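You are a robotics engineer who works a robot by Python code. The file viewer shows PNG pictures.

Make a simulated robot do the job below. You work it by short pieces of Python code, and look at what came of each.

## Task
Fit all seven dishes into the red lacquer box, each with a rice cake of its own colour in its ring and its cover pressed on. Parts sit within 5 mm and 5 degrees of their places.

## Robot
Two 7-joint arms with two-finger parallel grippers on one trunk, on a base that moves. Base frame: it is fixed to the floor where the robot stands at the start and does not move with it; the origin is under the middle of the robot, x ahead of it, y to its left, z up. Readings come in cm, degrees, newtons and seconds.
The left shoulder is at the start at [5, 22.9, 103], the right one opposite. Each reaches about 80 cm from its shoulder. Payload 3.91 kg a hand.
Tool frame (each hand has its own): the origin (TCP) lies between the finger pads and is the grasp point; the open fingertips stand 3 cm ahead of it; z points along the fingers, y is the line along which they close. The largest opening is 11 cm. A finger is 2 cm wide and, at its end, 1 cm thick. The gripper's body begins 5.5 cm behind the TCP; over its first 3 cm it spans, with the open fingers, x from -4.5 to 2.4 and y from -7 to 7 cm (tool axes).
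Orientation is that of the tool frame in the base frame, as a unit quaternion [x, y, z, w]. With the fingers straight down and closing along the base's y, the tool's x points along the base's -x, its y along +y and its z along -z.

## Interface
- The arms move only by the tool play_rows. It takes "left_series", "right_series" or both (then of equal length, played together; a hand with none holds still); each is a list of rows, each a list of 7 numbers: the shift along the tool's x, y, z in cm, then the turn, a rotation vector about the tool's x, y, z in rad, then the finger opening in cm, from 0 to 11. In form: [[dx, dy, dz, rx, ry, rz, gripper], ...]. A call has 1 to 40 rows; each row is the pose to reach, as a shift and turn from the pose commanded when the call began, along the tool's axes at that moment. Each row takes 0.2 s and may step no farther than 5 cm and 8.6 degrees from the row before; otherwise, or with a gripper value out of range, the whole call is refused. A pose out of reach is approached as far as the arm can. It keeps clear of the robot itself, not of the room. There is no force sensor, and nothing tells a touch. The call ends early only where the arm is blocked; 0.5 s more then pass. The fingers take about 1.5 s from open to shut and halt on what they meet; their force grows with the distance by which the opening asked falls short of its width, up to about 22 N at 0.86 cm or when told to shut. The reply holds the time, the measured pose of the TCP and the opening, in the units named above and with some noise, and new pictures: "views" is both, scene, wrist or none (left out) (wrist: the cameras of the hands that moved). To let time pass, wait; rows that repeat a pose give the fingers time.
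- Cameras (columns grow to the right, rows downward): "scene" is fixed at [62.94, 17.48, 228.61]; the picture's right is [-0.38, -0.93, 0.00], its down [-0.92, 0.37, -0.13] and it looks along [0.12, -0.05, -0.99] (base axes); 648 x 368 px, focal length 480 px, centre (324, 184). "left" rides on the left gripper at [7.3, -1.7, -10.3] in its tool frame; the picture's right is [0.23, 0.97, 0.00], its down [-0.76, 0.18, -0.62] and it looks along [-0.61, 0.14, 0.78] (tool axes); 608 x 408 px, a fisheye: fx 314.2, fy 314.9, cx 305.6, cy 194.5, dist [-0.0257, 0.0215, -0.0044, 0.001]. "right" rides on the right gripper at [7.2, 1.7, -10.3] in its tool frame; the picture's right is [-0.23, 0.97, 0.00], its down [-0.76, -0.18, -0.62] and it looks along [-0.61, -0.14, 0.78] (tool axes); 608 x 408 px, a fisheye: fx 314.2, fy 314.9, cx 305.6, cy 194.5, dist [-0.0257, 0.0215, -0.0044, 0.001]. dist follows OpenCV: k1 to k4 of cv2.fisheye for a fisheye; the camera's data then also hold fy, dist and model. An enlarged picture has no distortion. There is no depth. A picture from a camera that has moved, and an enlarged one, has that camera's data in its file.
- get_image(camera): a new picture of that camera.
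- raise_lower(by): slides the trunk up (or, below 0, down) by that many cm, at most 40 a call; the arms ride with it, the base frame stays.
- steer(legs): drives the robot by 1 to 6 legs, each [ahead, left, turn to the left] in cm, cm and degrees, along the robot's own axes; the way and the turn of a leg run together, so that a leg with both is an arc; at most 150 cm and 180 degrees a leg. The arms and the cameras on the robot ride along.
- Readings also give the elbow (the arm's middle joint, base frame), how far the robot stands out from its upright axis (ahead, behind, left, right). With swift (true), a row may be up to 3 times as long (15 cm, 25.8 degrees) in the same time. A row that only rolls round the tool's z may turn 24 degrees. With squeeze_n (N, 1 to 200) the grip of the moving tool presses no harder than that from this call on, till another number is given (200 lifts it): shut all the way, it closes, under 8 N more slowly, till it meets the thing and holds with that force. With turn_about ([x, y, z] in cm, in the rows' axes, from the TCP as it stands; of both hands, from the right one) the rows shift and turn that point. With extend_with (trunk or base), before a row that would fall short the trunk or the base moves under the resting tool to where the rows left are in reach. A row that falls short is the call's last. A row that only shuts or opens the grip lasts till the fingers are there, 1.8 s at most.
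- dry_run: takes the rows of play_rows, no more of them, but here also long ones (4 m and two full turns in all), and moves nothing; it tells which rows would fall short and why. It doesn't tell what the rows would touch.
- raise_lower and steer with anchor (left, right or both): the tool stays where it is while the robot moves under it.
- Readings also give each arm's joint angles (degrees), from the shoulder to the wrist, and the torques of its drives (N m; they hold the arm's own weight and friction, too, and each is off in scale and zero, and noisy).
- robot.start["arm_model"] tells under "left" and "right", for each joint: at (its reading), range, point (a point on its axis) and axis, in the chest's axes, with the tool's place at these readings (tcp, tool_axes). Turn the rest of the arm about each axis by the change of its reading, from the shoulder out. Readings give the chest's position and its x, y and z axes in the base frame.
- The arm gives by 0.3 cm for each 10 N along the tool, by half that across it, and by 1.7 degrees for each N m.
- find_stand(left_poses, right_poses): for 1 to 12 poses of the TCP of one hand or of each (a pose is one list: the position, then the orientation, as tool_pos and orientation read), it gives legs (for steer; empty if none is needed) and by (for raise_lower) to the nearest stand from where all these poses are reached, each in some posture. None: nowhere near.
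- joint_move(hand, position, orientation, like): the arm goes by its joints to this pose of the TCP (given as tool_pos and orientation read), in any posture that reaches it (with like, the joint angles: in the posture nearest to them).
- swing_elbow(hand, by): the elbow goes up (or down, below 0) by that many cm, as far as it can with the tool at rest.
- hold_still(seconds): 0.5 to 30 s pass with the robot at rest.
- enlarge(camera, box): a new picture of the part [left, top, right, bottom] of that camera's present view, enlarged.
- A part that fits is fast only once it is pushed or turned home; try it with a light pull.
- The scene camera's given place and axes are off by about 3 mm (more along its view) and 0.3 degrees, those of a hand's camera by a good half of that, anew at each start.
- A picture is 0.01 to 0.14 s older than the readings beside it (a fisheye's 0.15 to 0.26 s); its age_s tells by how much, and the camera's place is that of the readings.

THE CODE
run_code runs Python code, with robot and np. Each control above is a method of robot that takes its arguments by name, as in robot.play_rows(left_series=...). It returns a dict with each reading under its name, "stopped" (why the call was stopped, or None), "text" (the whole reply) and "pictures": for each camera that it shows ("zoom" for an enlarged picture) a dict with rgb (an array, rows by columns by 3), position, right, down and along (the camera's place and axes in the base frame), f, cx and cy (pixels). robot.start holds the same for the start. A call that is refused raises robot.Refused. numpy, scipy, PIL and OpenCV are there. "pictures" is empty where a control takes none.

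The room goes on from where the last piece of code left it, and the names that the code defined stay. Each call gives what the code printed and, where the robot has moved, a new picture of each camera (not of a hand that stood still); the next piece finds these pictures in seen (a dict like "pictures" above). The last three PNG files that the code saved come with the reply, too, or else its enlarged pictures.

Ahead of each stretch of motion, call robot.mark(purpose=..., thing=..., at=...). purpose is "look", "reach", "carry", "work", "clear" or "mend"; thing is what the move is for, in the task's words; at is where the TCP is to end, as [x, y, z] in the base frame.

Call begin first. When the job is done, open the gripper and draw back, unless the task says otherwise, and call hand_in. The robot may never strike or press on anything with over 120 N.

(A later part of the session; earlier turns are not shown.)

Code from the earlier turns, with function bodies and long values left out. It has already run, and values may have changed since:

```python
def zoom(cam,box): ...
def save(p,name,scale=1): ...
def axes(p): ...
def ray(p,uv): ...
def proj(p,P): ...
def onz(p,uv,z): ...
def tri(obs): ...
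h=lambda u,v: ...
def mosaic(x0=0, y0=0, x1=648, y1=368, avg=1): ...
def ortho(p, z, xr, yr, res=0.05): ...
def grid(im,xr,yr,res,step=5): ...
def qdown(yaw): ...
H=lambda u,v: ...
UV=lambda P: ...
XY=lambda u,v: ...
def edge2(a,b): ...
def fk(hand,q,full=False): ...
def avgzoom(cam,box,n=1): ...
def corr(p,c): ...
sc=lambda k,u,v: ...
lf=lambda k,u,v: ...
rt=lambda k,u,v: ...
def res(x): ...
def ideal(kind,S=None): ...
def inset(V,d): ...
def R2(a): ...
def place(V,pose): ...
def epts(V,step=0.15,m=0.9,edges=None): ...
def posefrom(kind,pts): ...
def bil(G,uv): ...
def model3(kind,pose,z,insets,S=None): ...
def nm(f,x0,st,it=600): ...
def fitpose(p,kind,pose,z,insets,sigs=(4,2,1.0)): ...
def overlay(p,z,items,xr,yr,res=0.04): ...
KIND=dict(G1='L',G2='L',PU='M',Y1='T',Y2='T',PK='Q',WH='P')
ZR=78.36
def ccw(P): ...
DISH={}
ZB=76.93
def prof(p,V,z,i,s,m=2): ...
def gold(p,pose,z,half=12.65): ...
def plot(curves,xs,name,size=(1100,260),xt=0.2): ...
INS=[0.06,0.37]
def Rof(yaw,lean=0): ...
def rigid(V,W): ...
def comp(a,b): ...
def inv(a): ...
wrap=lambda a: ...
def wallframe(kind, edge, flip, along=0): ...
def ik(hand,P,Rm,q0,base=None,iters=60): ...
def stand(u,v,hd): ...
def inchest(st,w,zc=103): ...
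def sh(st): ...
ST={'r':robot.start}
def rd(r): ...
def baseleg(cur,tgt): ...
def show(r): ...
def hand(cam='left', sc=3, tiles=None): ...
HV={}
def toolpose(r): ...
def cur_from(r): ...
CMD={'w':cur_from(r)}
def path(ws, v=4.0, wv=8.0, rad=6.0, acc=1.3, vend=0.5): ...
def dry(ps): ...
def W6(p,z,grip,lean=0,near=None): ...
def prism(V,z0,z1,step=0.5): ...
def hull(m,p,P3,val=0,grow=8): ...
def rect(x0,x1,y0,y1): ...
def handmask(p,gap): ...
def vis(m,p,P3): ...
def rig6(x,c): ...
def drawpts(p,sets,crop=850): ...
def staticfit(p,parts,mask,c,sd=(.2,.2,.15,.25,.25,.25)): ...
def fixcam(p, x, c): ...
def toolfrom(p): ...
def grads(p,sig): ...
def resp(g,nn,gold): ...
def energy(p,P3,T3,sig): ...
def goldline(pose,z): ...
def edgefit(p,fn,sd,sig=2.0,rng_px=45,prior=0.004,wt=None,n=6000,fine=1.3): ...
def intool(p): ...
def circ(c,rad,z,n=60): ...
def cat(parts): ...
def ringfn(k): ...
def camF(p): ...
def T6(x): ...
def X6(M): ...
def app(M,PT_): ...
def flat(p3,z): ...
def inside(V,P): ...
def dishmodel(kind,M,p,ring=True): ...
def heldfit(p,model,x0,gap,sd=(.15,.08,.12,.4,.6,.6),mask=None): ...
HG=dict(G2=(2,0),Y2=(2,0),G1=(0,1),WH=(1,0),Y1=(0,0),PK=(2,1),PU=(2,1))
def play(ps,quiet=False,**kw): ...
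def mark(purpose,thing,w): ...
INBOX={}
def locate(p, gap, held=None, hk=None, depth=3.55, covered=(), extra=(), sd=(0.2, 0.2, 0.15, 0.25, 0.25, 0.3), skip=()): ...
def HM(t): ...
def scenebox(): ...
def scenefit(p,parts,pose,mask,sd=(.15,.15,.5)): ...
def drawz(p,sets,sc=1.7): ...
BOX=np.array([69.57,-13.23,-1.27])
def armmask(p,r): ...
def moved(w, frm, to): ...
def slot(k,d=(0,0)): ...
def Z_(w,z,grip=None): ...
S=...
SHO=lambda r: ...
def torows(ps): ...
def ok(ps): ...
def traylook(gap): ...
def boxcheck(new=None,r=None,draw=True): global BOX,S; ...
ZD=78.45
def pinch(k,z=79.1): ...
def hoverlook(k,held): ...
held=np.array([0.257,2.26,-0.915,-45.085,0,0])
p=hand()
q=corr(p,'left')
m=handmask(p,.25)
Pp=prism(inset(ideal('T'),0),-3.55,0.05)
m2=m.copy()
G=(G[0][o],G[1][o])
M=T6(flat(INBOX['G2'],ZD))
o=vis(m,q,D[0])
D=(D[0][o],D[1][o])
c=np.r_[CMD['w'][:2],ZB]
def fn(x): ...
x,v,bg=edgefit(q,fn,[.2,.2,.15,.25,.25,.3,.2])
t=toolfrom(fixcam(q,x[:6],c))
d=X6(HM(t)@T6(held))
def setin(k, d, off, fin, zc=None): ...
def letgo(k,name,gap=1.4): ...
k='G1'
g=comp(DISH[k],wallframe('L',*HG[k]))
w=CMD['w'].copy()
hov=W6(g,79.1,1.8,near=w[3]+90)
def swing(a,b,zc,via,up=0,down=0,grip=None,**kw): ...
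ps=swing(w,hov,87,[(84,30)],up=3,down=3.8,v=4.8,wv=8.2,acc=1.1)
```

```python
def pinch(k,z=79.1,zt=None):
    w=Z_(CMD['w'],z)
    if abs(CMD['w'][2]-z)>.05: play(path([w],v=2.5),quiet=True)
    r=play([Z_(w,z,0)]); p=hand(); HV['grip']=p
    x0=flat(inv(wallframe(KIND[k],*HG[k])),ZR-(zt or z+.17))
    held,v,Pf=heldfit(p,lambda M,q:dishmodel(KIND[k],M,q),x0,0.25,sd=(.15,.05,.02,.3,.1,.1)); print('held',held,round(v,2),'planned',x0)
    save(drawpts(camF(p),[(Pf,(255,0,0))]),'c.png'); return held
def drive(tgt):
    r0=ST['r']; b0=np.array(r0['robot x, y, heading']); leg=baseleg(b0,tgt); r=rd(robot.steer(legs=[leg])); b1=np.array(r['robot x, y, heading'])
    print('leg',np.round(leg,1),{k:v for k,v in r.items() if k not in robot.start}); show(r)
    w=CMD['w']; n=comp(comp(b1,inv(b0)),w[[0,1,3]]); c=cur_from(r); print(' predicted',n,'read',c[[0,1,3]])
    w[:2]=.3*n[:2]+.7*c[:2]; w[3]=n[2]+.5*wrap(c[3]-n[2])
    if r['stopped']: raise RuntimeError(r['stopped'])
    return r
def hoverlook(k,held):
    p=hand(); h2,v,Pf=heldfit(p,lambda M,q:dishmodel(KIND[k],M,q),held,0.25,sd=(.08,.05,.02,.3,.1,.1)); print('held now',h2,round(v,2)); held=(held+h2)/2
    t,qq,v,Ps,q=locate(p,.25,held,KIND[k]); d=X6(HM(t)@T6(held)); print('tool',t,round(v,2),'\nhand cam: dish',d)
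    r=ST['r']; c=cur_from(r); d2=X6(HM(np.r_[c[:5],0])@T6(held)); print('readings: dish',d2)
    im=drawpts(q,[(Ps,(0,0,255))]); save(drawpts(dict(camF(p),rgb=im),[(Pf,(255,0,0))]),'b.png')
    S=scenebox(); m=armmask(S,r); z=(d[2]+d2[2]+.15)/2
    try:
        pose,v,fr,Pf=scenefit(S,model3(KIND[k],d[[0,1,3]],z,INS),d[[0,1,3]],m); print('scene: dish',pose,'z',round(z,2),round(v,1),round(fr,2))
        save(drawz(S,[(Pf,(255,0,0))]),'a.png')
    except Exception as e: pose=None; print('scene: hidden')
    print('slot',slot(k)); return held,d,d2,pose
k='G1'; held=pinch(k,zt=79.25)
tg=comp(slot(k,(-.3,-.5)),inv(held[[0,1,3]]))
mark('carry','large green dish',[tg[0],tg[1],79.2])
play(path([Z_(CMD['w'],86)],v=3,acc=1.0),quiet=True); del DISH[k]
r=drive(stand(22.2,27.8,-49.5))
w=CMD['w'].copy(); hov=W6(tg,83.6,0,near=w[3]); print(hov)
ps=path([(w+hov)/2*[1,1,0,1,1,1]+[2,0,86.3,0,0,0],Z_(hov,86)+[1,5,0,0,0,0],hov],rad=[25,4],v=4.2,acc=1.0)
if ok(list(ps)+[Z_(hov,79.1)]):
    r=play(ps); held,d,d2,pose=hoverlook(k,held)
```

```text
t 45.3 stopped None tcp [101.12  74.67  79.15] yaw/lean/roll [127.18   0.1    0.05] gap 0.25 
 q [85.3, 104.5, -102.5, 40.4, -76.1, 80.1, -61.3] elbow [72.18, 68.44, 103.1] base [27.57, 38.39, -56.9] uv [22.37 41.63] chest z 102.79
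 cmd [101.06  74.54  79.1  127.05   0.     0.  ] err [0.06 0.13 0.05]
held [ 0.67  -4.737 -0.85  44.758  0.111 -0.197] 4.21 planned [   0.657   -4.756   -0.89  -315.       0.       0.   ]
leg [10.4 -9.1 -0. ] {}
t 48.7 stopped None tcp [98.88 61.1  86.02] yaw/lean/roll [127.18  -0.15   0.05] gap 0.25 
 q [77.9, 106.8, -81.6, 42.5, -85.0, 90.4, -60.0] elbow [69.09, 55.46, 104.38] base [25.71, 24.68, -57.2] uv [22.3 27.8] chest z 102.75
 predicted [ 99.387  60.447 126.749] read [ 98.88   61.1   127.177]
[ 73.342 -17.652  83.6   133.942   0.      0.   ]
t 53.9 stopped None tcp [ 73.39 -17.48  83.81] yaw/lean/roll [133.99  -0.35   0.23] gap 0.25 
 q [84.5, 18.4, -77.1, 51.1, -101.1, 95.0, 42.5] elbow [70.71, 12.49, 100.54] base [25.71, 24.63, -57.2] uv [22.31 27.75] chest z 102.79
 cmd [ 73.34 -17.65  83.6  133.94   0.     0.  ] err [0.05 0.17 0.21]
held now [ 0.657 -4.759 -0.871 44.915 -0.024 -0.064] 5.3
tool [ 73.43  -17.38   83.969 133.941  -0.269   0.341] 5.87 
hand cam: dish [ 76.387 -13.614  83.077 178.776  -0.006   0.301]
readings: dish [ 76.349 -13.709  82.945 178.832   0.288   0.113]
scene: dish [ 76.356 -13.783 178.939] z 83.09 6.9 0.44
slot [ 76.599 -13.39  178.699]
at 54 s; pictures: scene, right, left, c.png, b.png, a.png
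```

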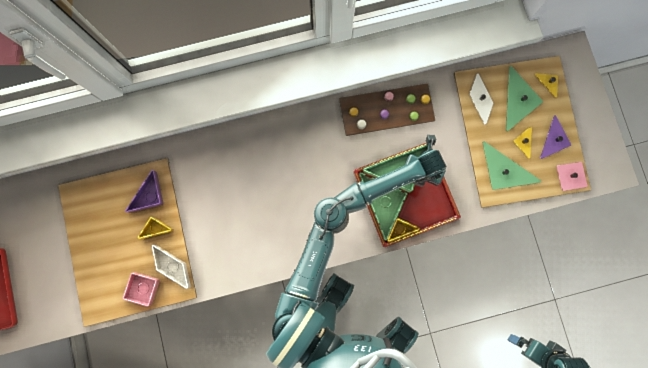

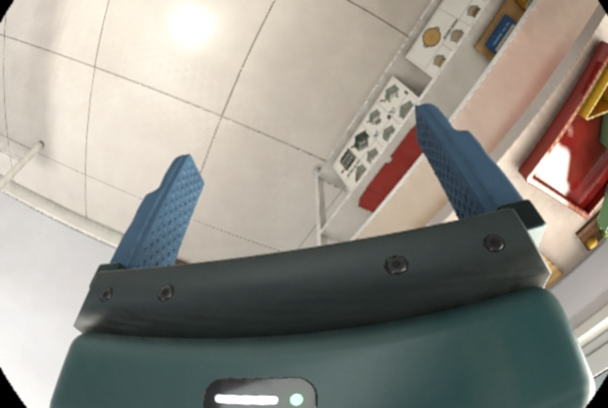

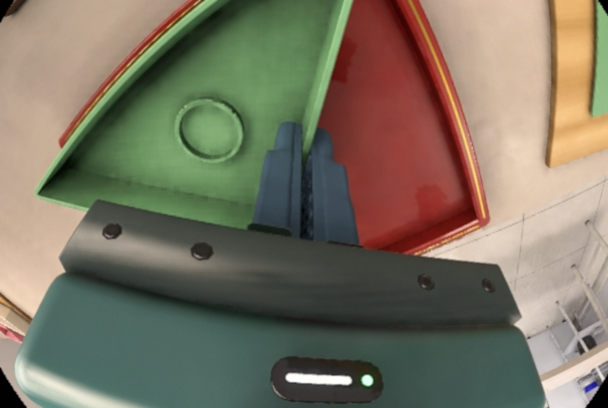

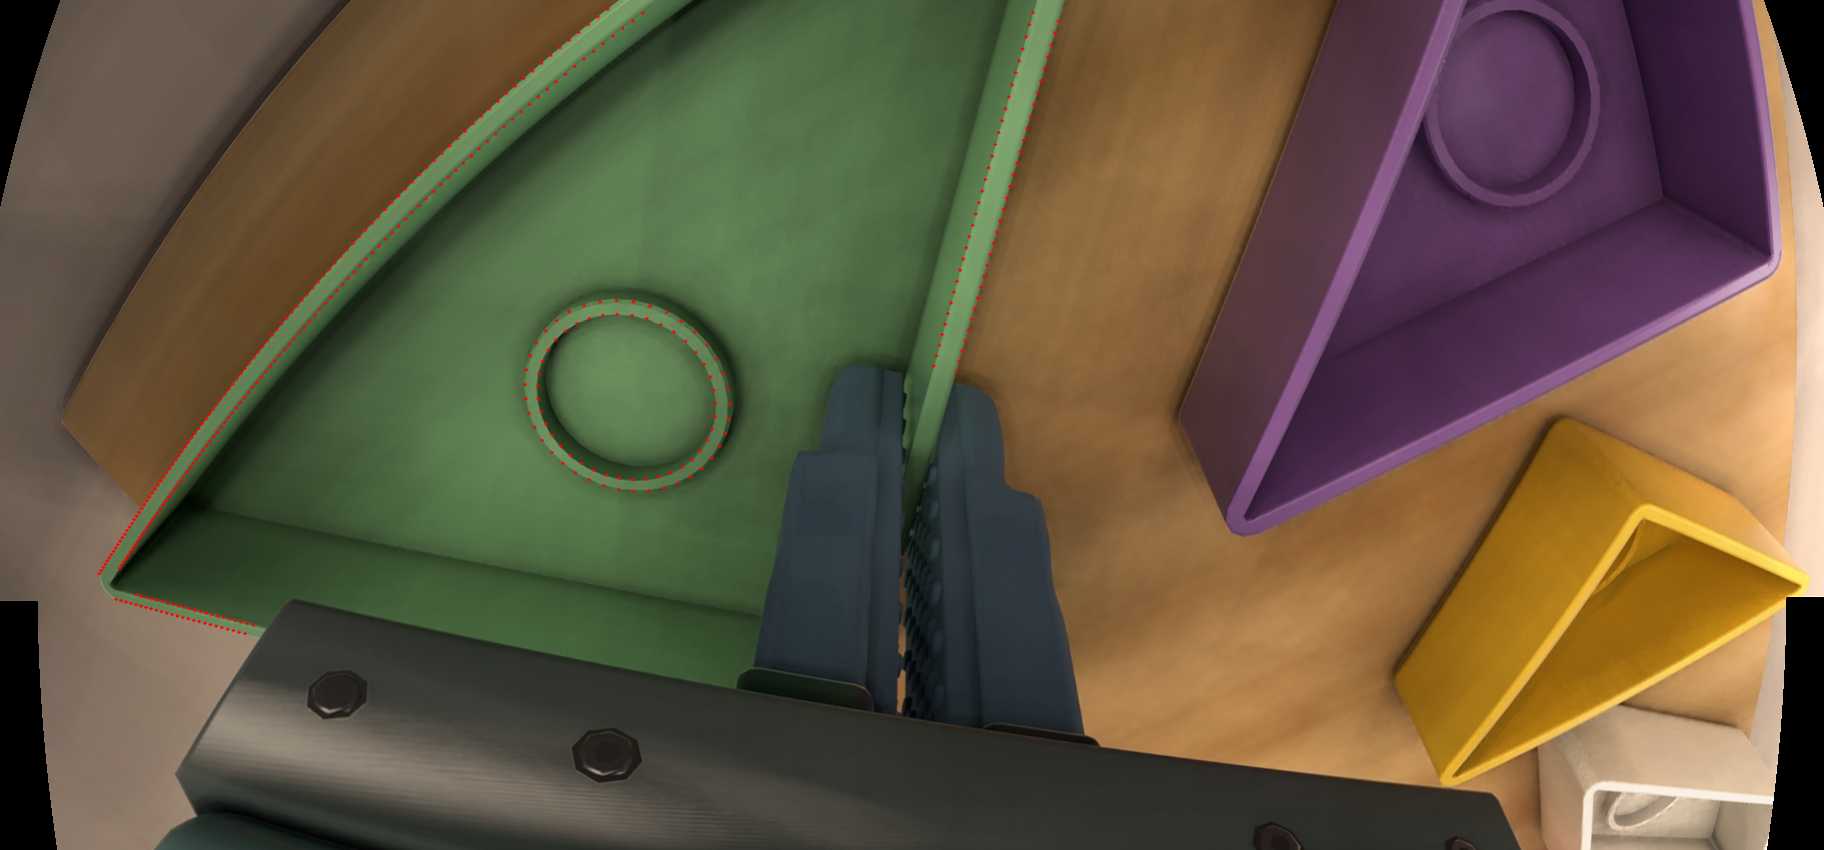

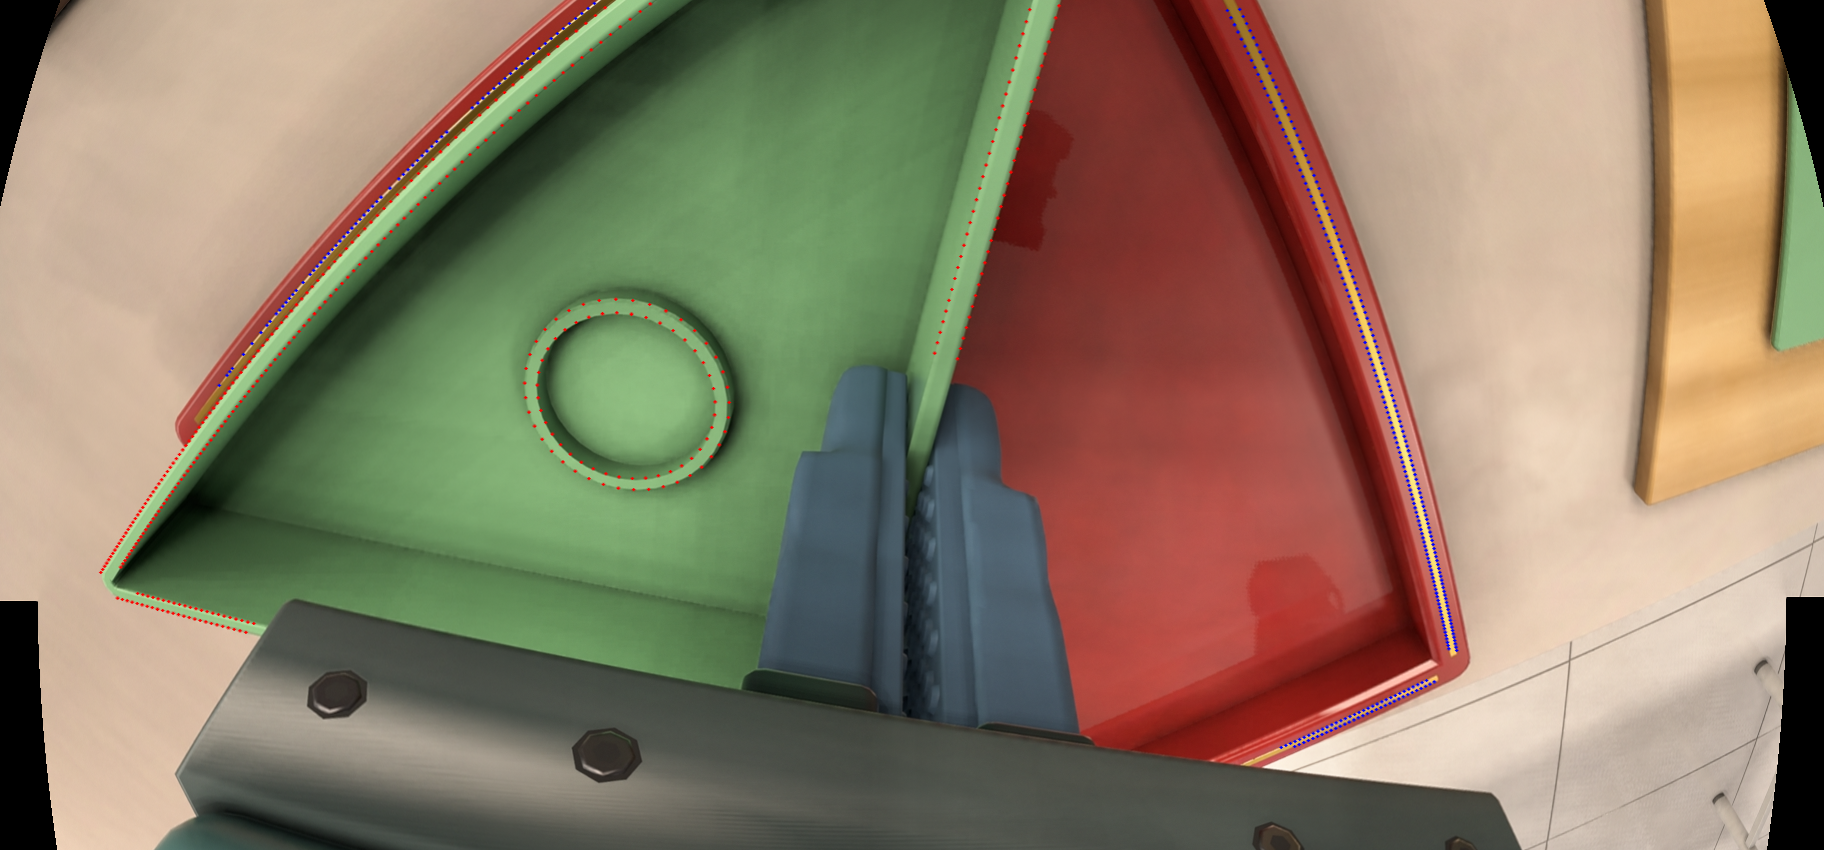

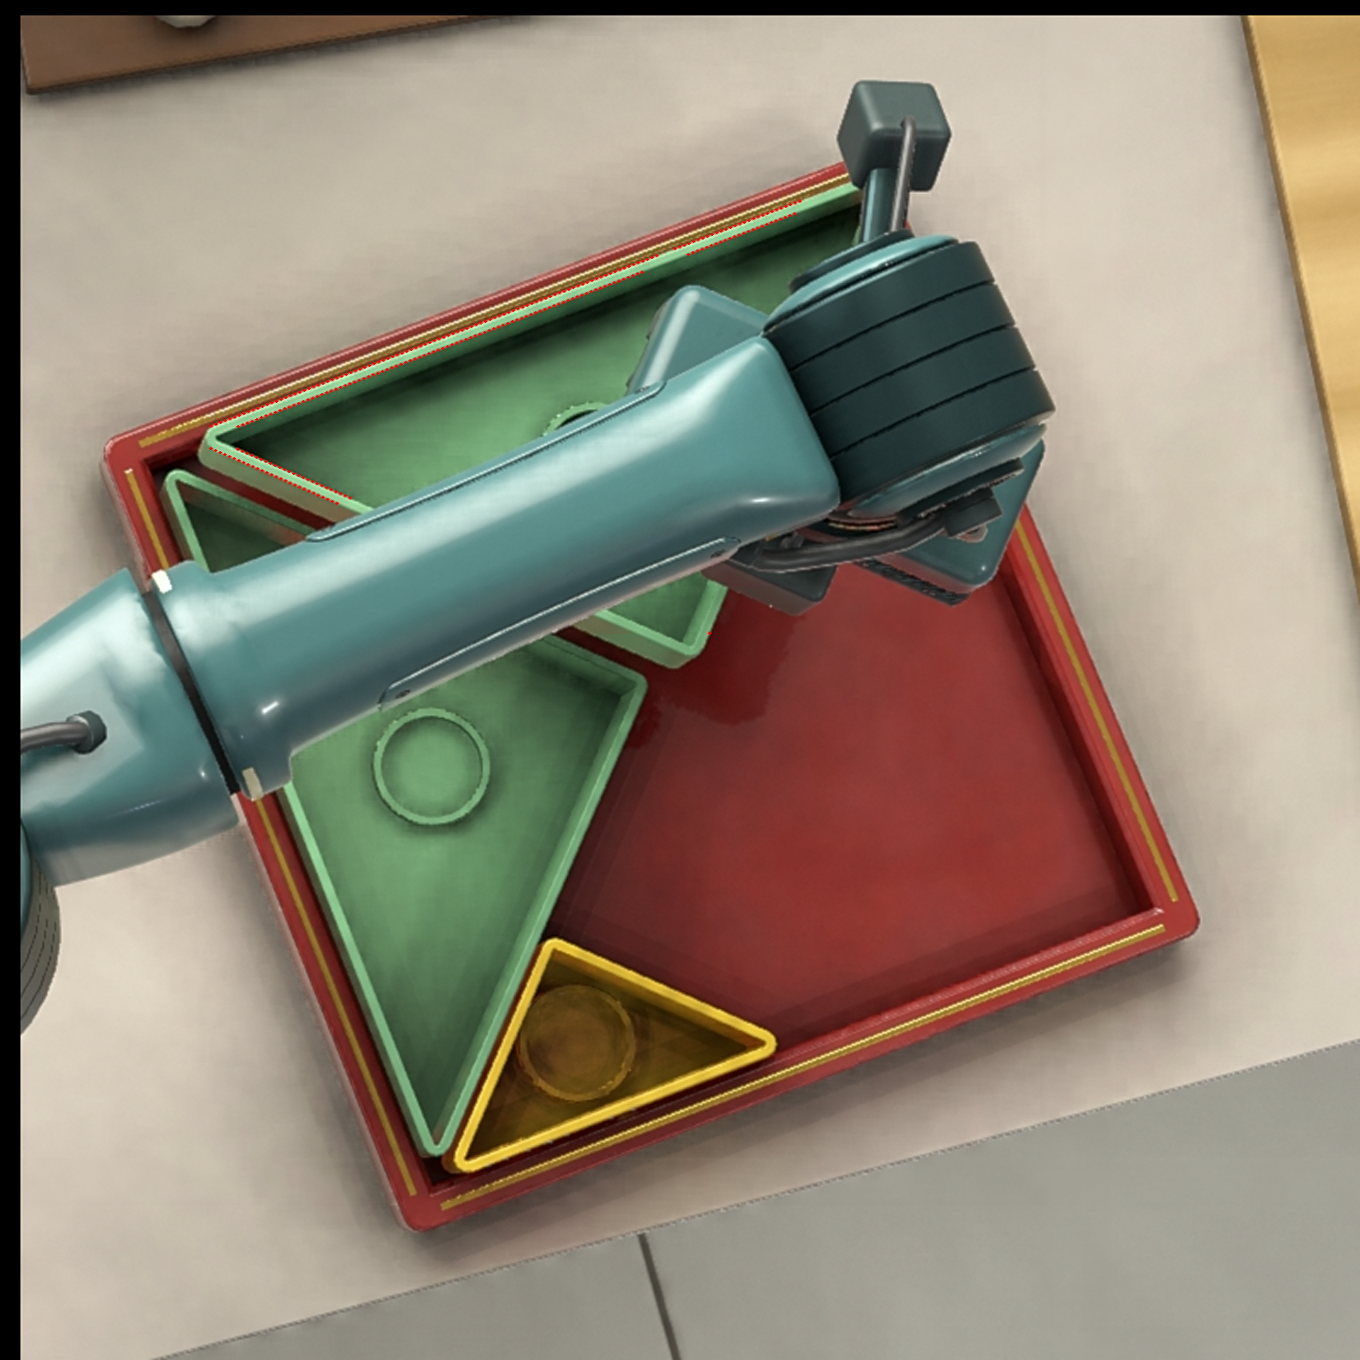

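```python
d=np.array([76.36,-13.73,83.02,178.85])
setin('G1',d,(-.17,-.4),(.04,.03))
S=scenebox(); m=armmask(S,ST['r']); pose,v,fr,Pf=scenefit(S,model3('L',slot('G1'),ZD,INS),slot('G1'),m); print(pose,slot('G1',(.04,.03)),v,fr)
save(drawz(S,[(Pf,(255,0,0))]),'a.png')
```

```text
t 55.6 stopped None tcp [ 73.72 -17.16  79.28] yaw/lean/roll [133.95  -0.     0.  ] gap 0.25 
 q [80.5, 18.6, -78.3, 50.6, -102.4, 90.8, 41.8] elbow [70.6, 12.69, 97.97] base [25.8, 25.15, -57.0] uv [22.33 28.28] chest z 102.8
 cmd [ 73.61 -17.28  79.   133.79   0.     0.  ] err [0.11 0.12 0.28]
[ 76.616 -13.507 178.892] [ 76.64  -13.361 178.699] 7.704834281191476 0.42620481927710846
at 56 s; pictures: scene, left, a.png
```

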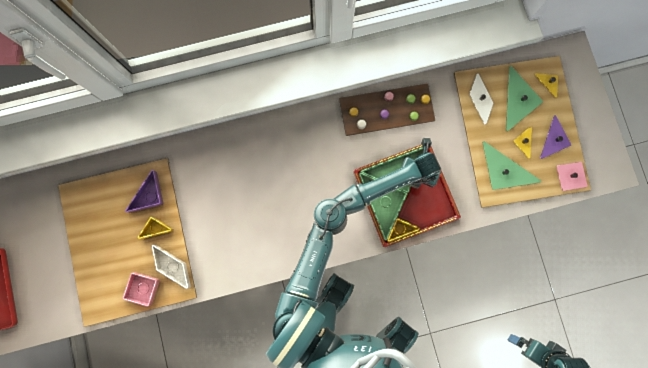

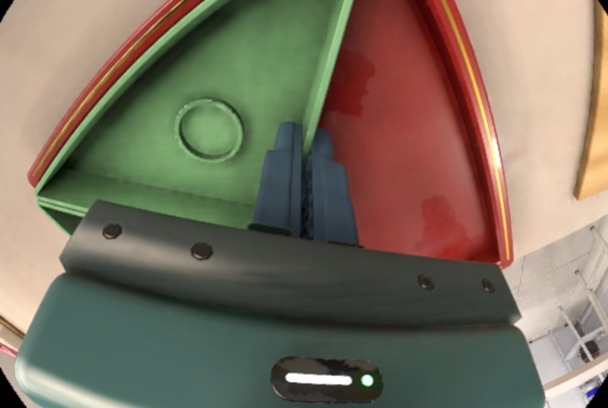

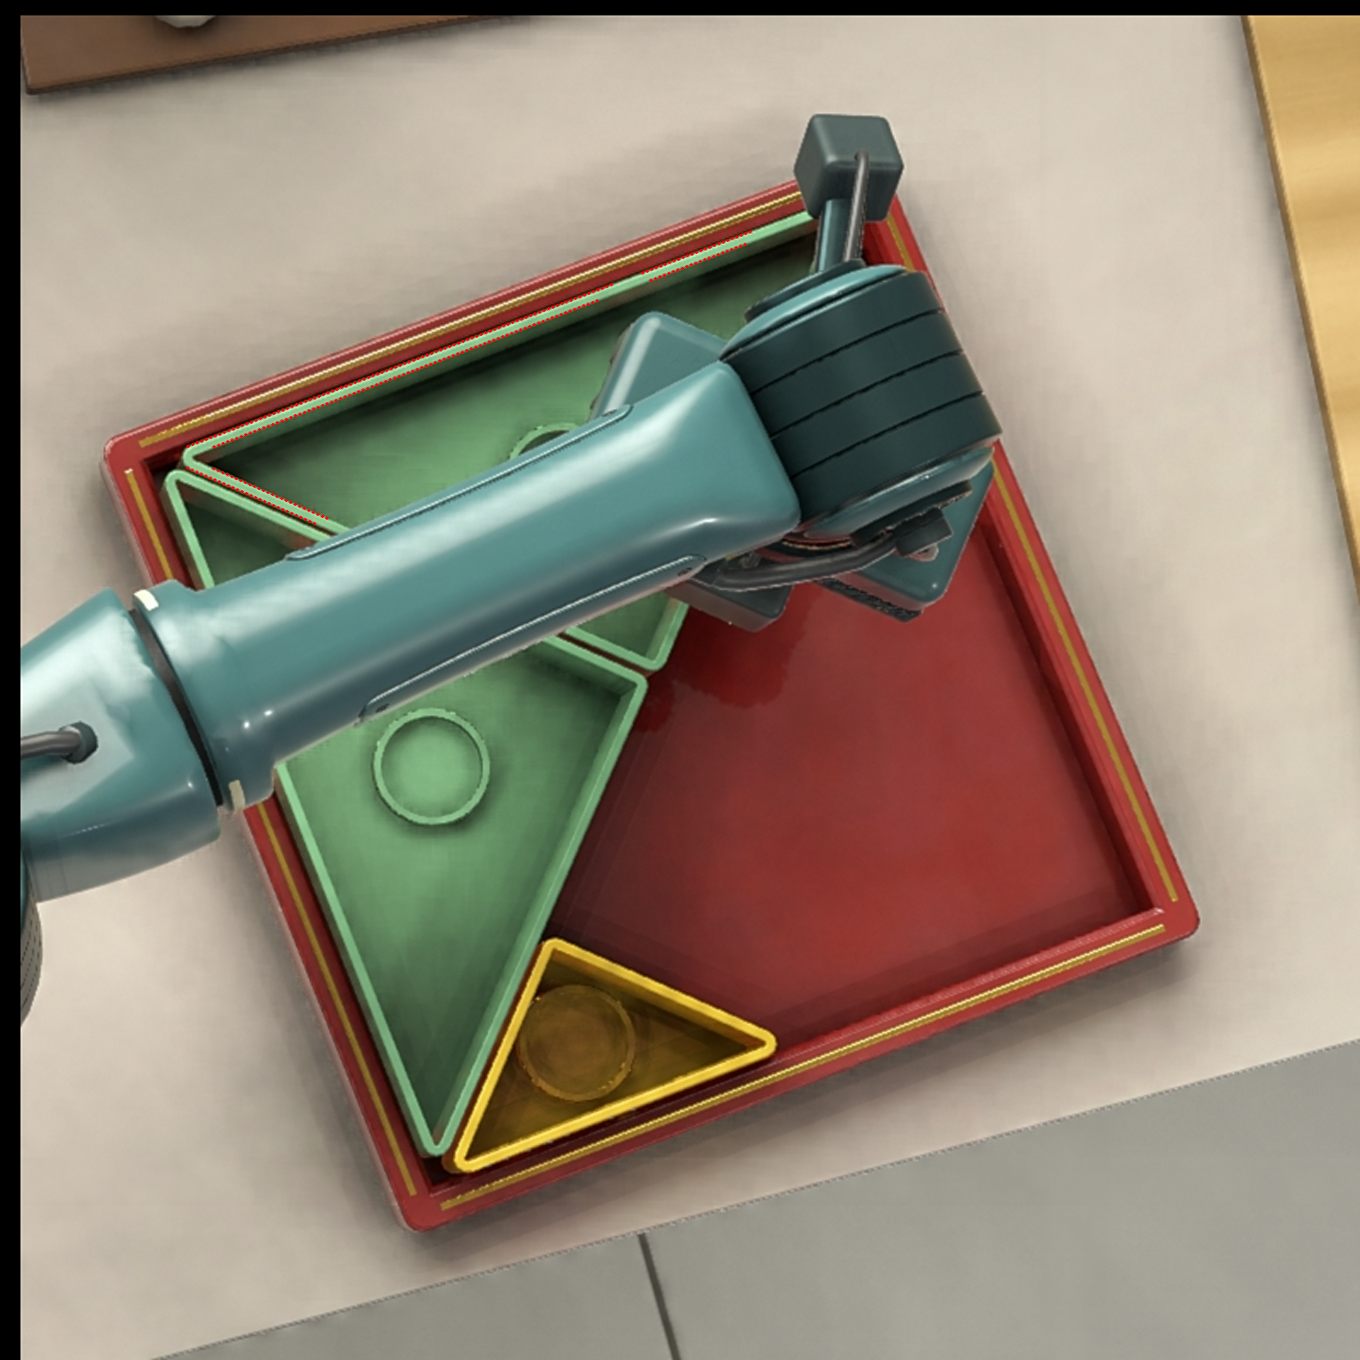

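```python
w=CMD['w'].copy(); w[1]+=.15; w[0]+=.01; w[2]+=.05; play([w],quiet=True)
letgo('G1','large green dish')
def fetch(k,name,via,dyaw,z=79.1,zc=87):
    g=comp(DISH[k],wallframe(KIND[k],*HG[k])); w=CMD['w'].copy(); hov=W6(g,z,1.8,near=w[3]+dyaw); print(hov)
    ps=swing(w,hov,zc,via,up=3,down=3.8,v=4.8,wv=8.2,acc=1.1)
    assert ok(ps); mark('reach',name,hov); play(ps); return g
def carry(k,name,held,via,dyaw,off,zh=83.6,zc=86.5):
    w=CMD['w'].copy(); tg=comp(slot(k,off),inv(held[[0,1,3]])); hov=W6(tg,zh,0,near=w[3]+dyaw); print(hov)
    ps=swing(w,hov,zc,via,up=3.8,down=0,v=4.2,acc=1.0)
    assert ok(list(ps)+[Z_(hov,zh-4.5)]); mark('carry',name,Z_(hov,zh-4.4)); play(ps); del DISH[k]
g=fetch('WH','white dish',[(78,25)],83)
boxcheck(('G1',slot('G1'))); t,v=traylook(1.8); print(t,v,'want',g)
```

```text
[ 74.602  66.165  79.1   217.085   0.      1.8  ]
dry: left hand would fall short: row 18, 19, 20, 21, 22, 23, 24, 25 (row 18: joint 2, 6 at its end (1 is at the shoulder); short by 0.5 cm and 0.0 degrees; another posture of the arm reaches the last pose; with extend_with the robot looks for a place from which the rows are in reach)
Traceback (most recent call last):
  File "code41", line 12, in <module>
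    g=fetch('WH','white dish',[(78,25)],83)
  File "code41", line 7, in fetch
    assert ok(ps); mark('reach',name,hov); play(ps); return g
           ~~^^^^
AssertionError
at 57 s; pictures: scene, left
```

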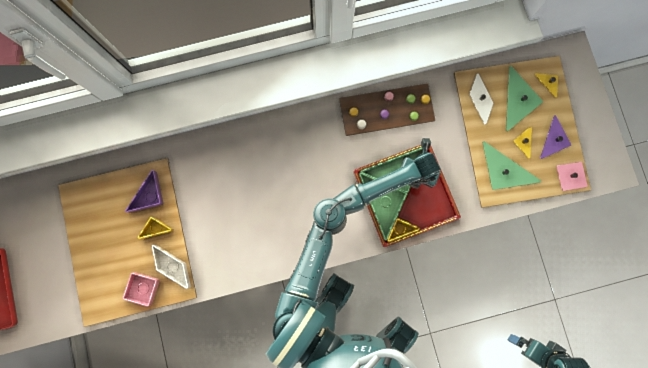

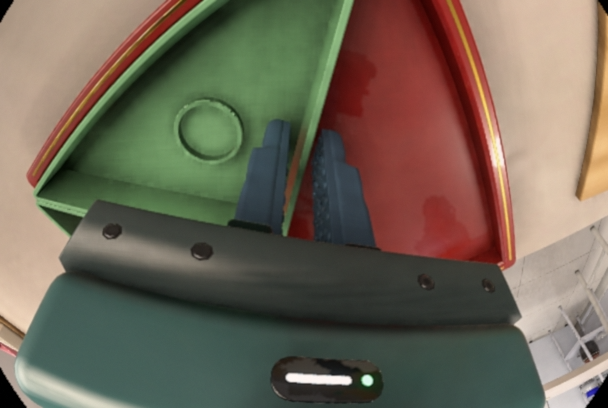

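```python
DISH['WH'][2]+=180; HG['WH']=(1,1,2.5)
g=fetch('WH','white dish',[(82,25)],83)
boxcheck(('G1',slot('G1'))); t,v=traylook(1.8); print(t,v,'want',g)
```

```text
[ 79.955  63.229  79.1   217.085   0.      1.8  ]
t 64.3 stopped None tcp [79.7  63.44 79.06] yaw/lean/roll [-142.8     0.15    0.07] gap 1.75 
 q [41.1, 137.0, -106.6, 94.2, -43.7, 44.1, 25.0] elbow [58.68, 57.68, 118.57] base [25.8, 25.15, -57.0] uv [22.33 28.28] chest z 102.81
 cmd [ 79.96  63.23  79.1  217.09   0.     1.8 ] err [-0.26  0.21 -0.04]
box [ 69.576 -13.231  -1.286] 4.7 1.0
G2 [ 69.806  -6.136 268.542] off slot [ 0.07  0.07 -0.17] 6.1 1.0
Y2 [60.178 -6.936 -1.093] off slot [-0.02  0.08  0.19] 7.1 1.0
G1 [ 76.62  -13.38  178.854] off slot [0.02 0.01 0.14] 6.5 1.0
[  79.814   63.582   79.287 -142.648    0.141    0.114] 5.122094146308033 want [ 79.955  63.229 577.085]
at 64 s; pictures: scene, left, a.png, b.png
```

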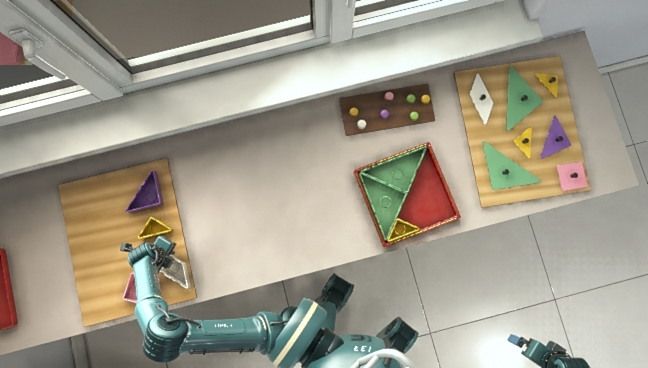

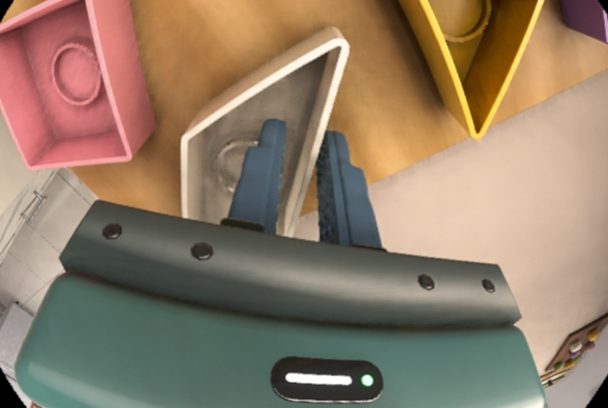

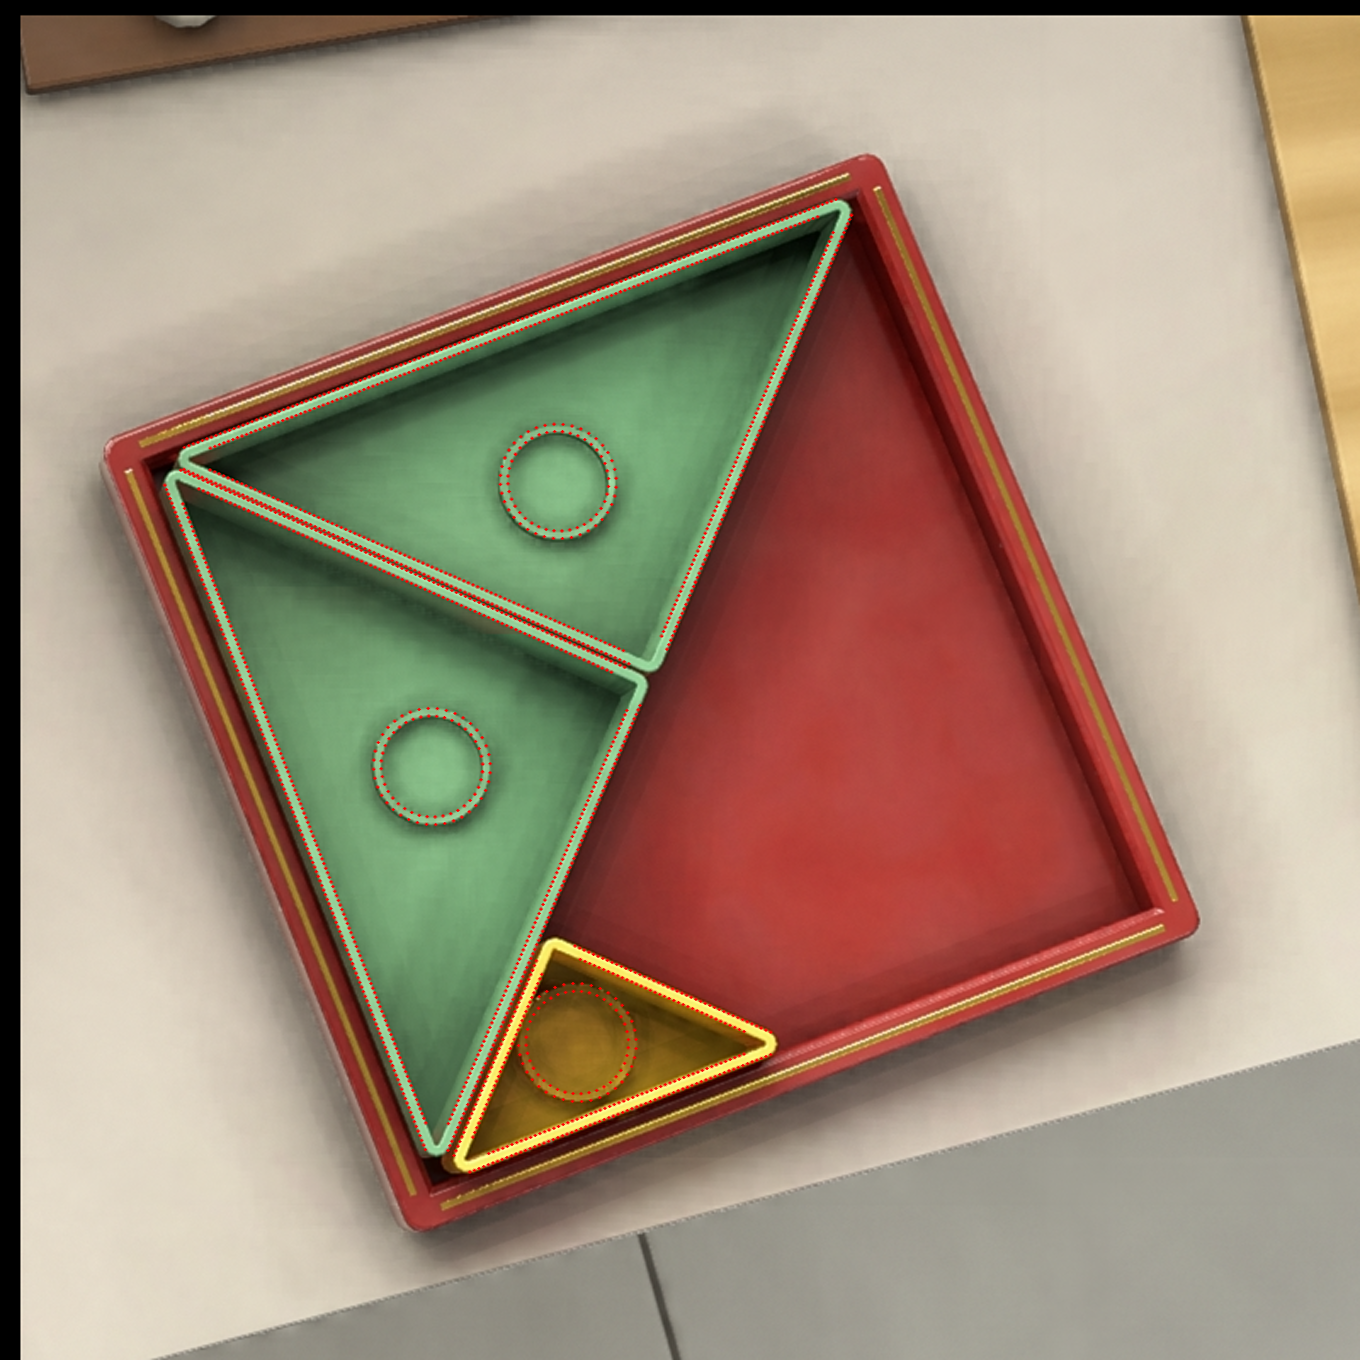

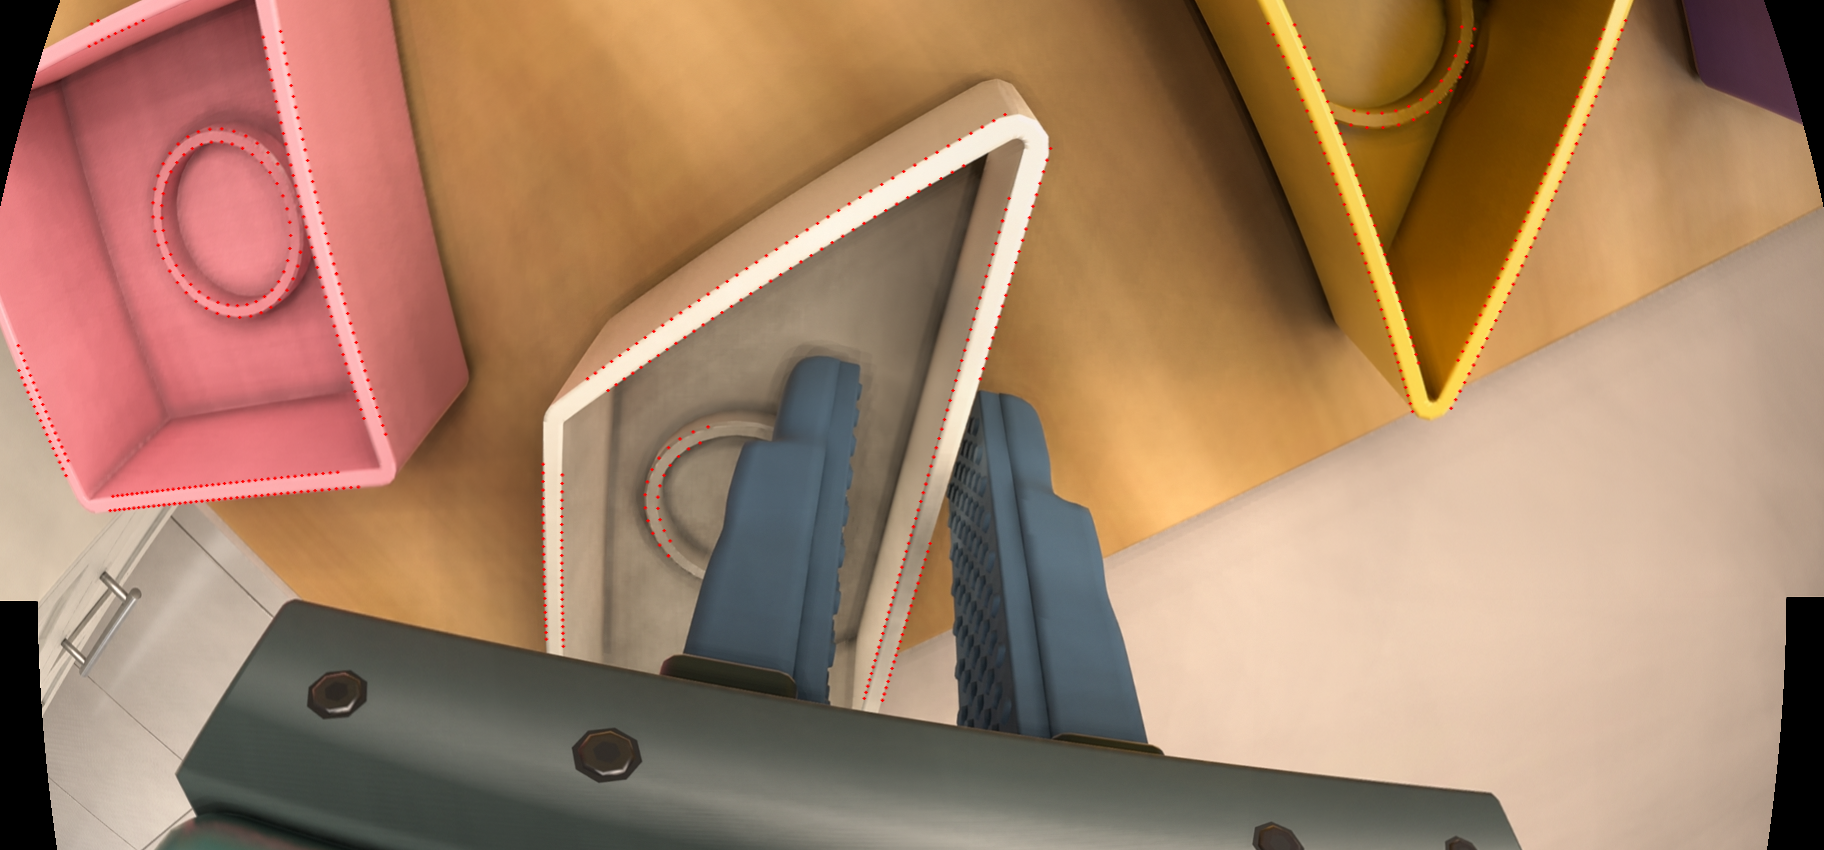

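```python
def rebase(t,f=.7):
    w=CMD['w']; w[:2]+=f*(t[:2]-w[:2]); w[3]+=f*wrap(t[3]-w[3])
rebase(t,.8)
k='WH'; held=pinch(k,zt=t[2])
carry(k,'white dish',held,[(82,25)],-218,(-1.0,.35))
held,d,d2,pose=hoverlook(k,held)
```

```text
t 64.8 stopped None tcp [79.69 63.45 79.06] yaw/lean/roll [-142.66    0.15    0.07] gap 0.28 
 q [41.1, 136.9, -106.6, 94.2, -43.7, 44.1, 25.1] elbow [58.68, 57.68, 118.57] base [25.8, 25.15, -57.0] uv [22.33 28.28] chest z 102.81
 cmd [ 79.84  63.51  79.1  217.3    0.     0.  ] err [-0.15 -0.06 -0.04]
held [ 2.596 -2.793 -0.785 90.039  0.181 -0.076] 5.57 planned [   2.5     -2.785   -0.927 -270.       0.       0.   ]
[ 68.851 -19.071  83.6    -1.325   0.      0.   ]
t 73.6 stopped None tcp [ 68.8  -19.33  83.8 ] yaw/lean/roll [-1.03  0.   -0.23] gap 0.23 
 q [84.2, 14.0, -76.8, 52.5, -101.7, 95.8, -86.9] elbow [68.88, 10.85, 100.12] base [25.8, 25.16, -57.0] uv [22.33 28.29] chest z 102.75
 cmd [ 68.85 -19.07  83.6   -1.32   0.     0.  ] err [-0.05 -0.26  0.2 ]
held now [ 2.583 -2.797 -0.769 89.869 -0.041 -0.084] 4.47
tool [ 68.644 -19.31   83.778  -1.023   0.009   0.027] 5.93 
hand cam: dish [ 71.183 -22.151  83.     88.932   0.043  -0.089]
readings: dish [ 71.339 -22.171  83.023  88.923   0.07   -0.082]
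scene: dish [ 71.17  -22.117  88.936] z 83.09 5.4 0.47
slot [ 72.373 -22.296  88.714]
at 74 s; pictures: scene, left, c.png, b.png, a.png
```

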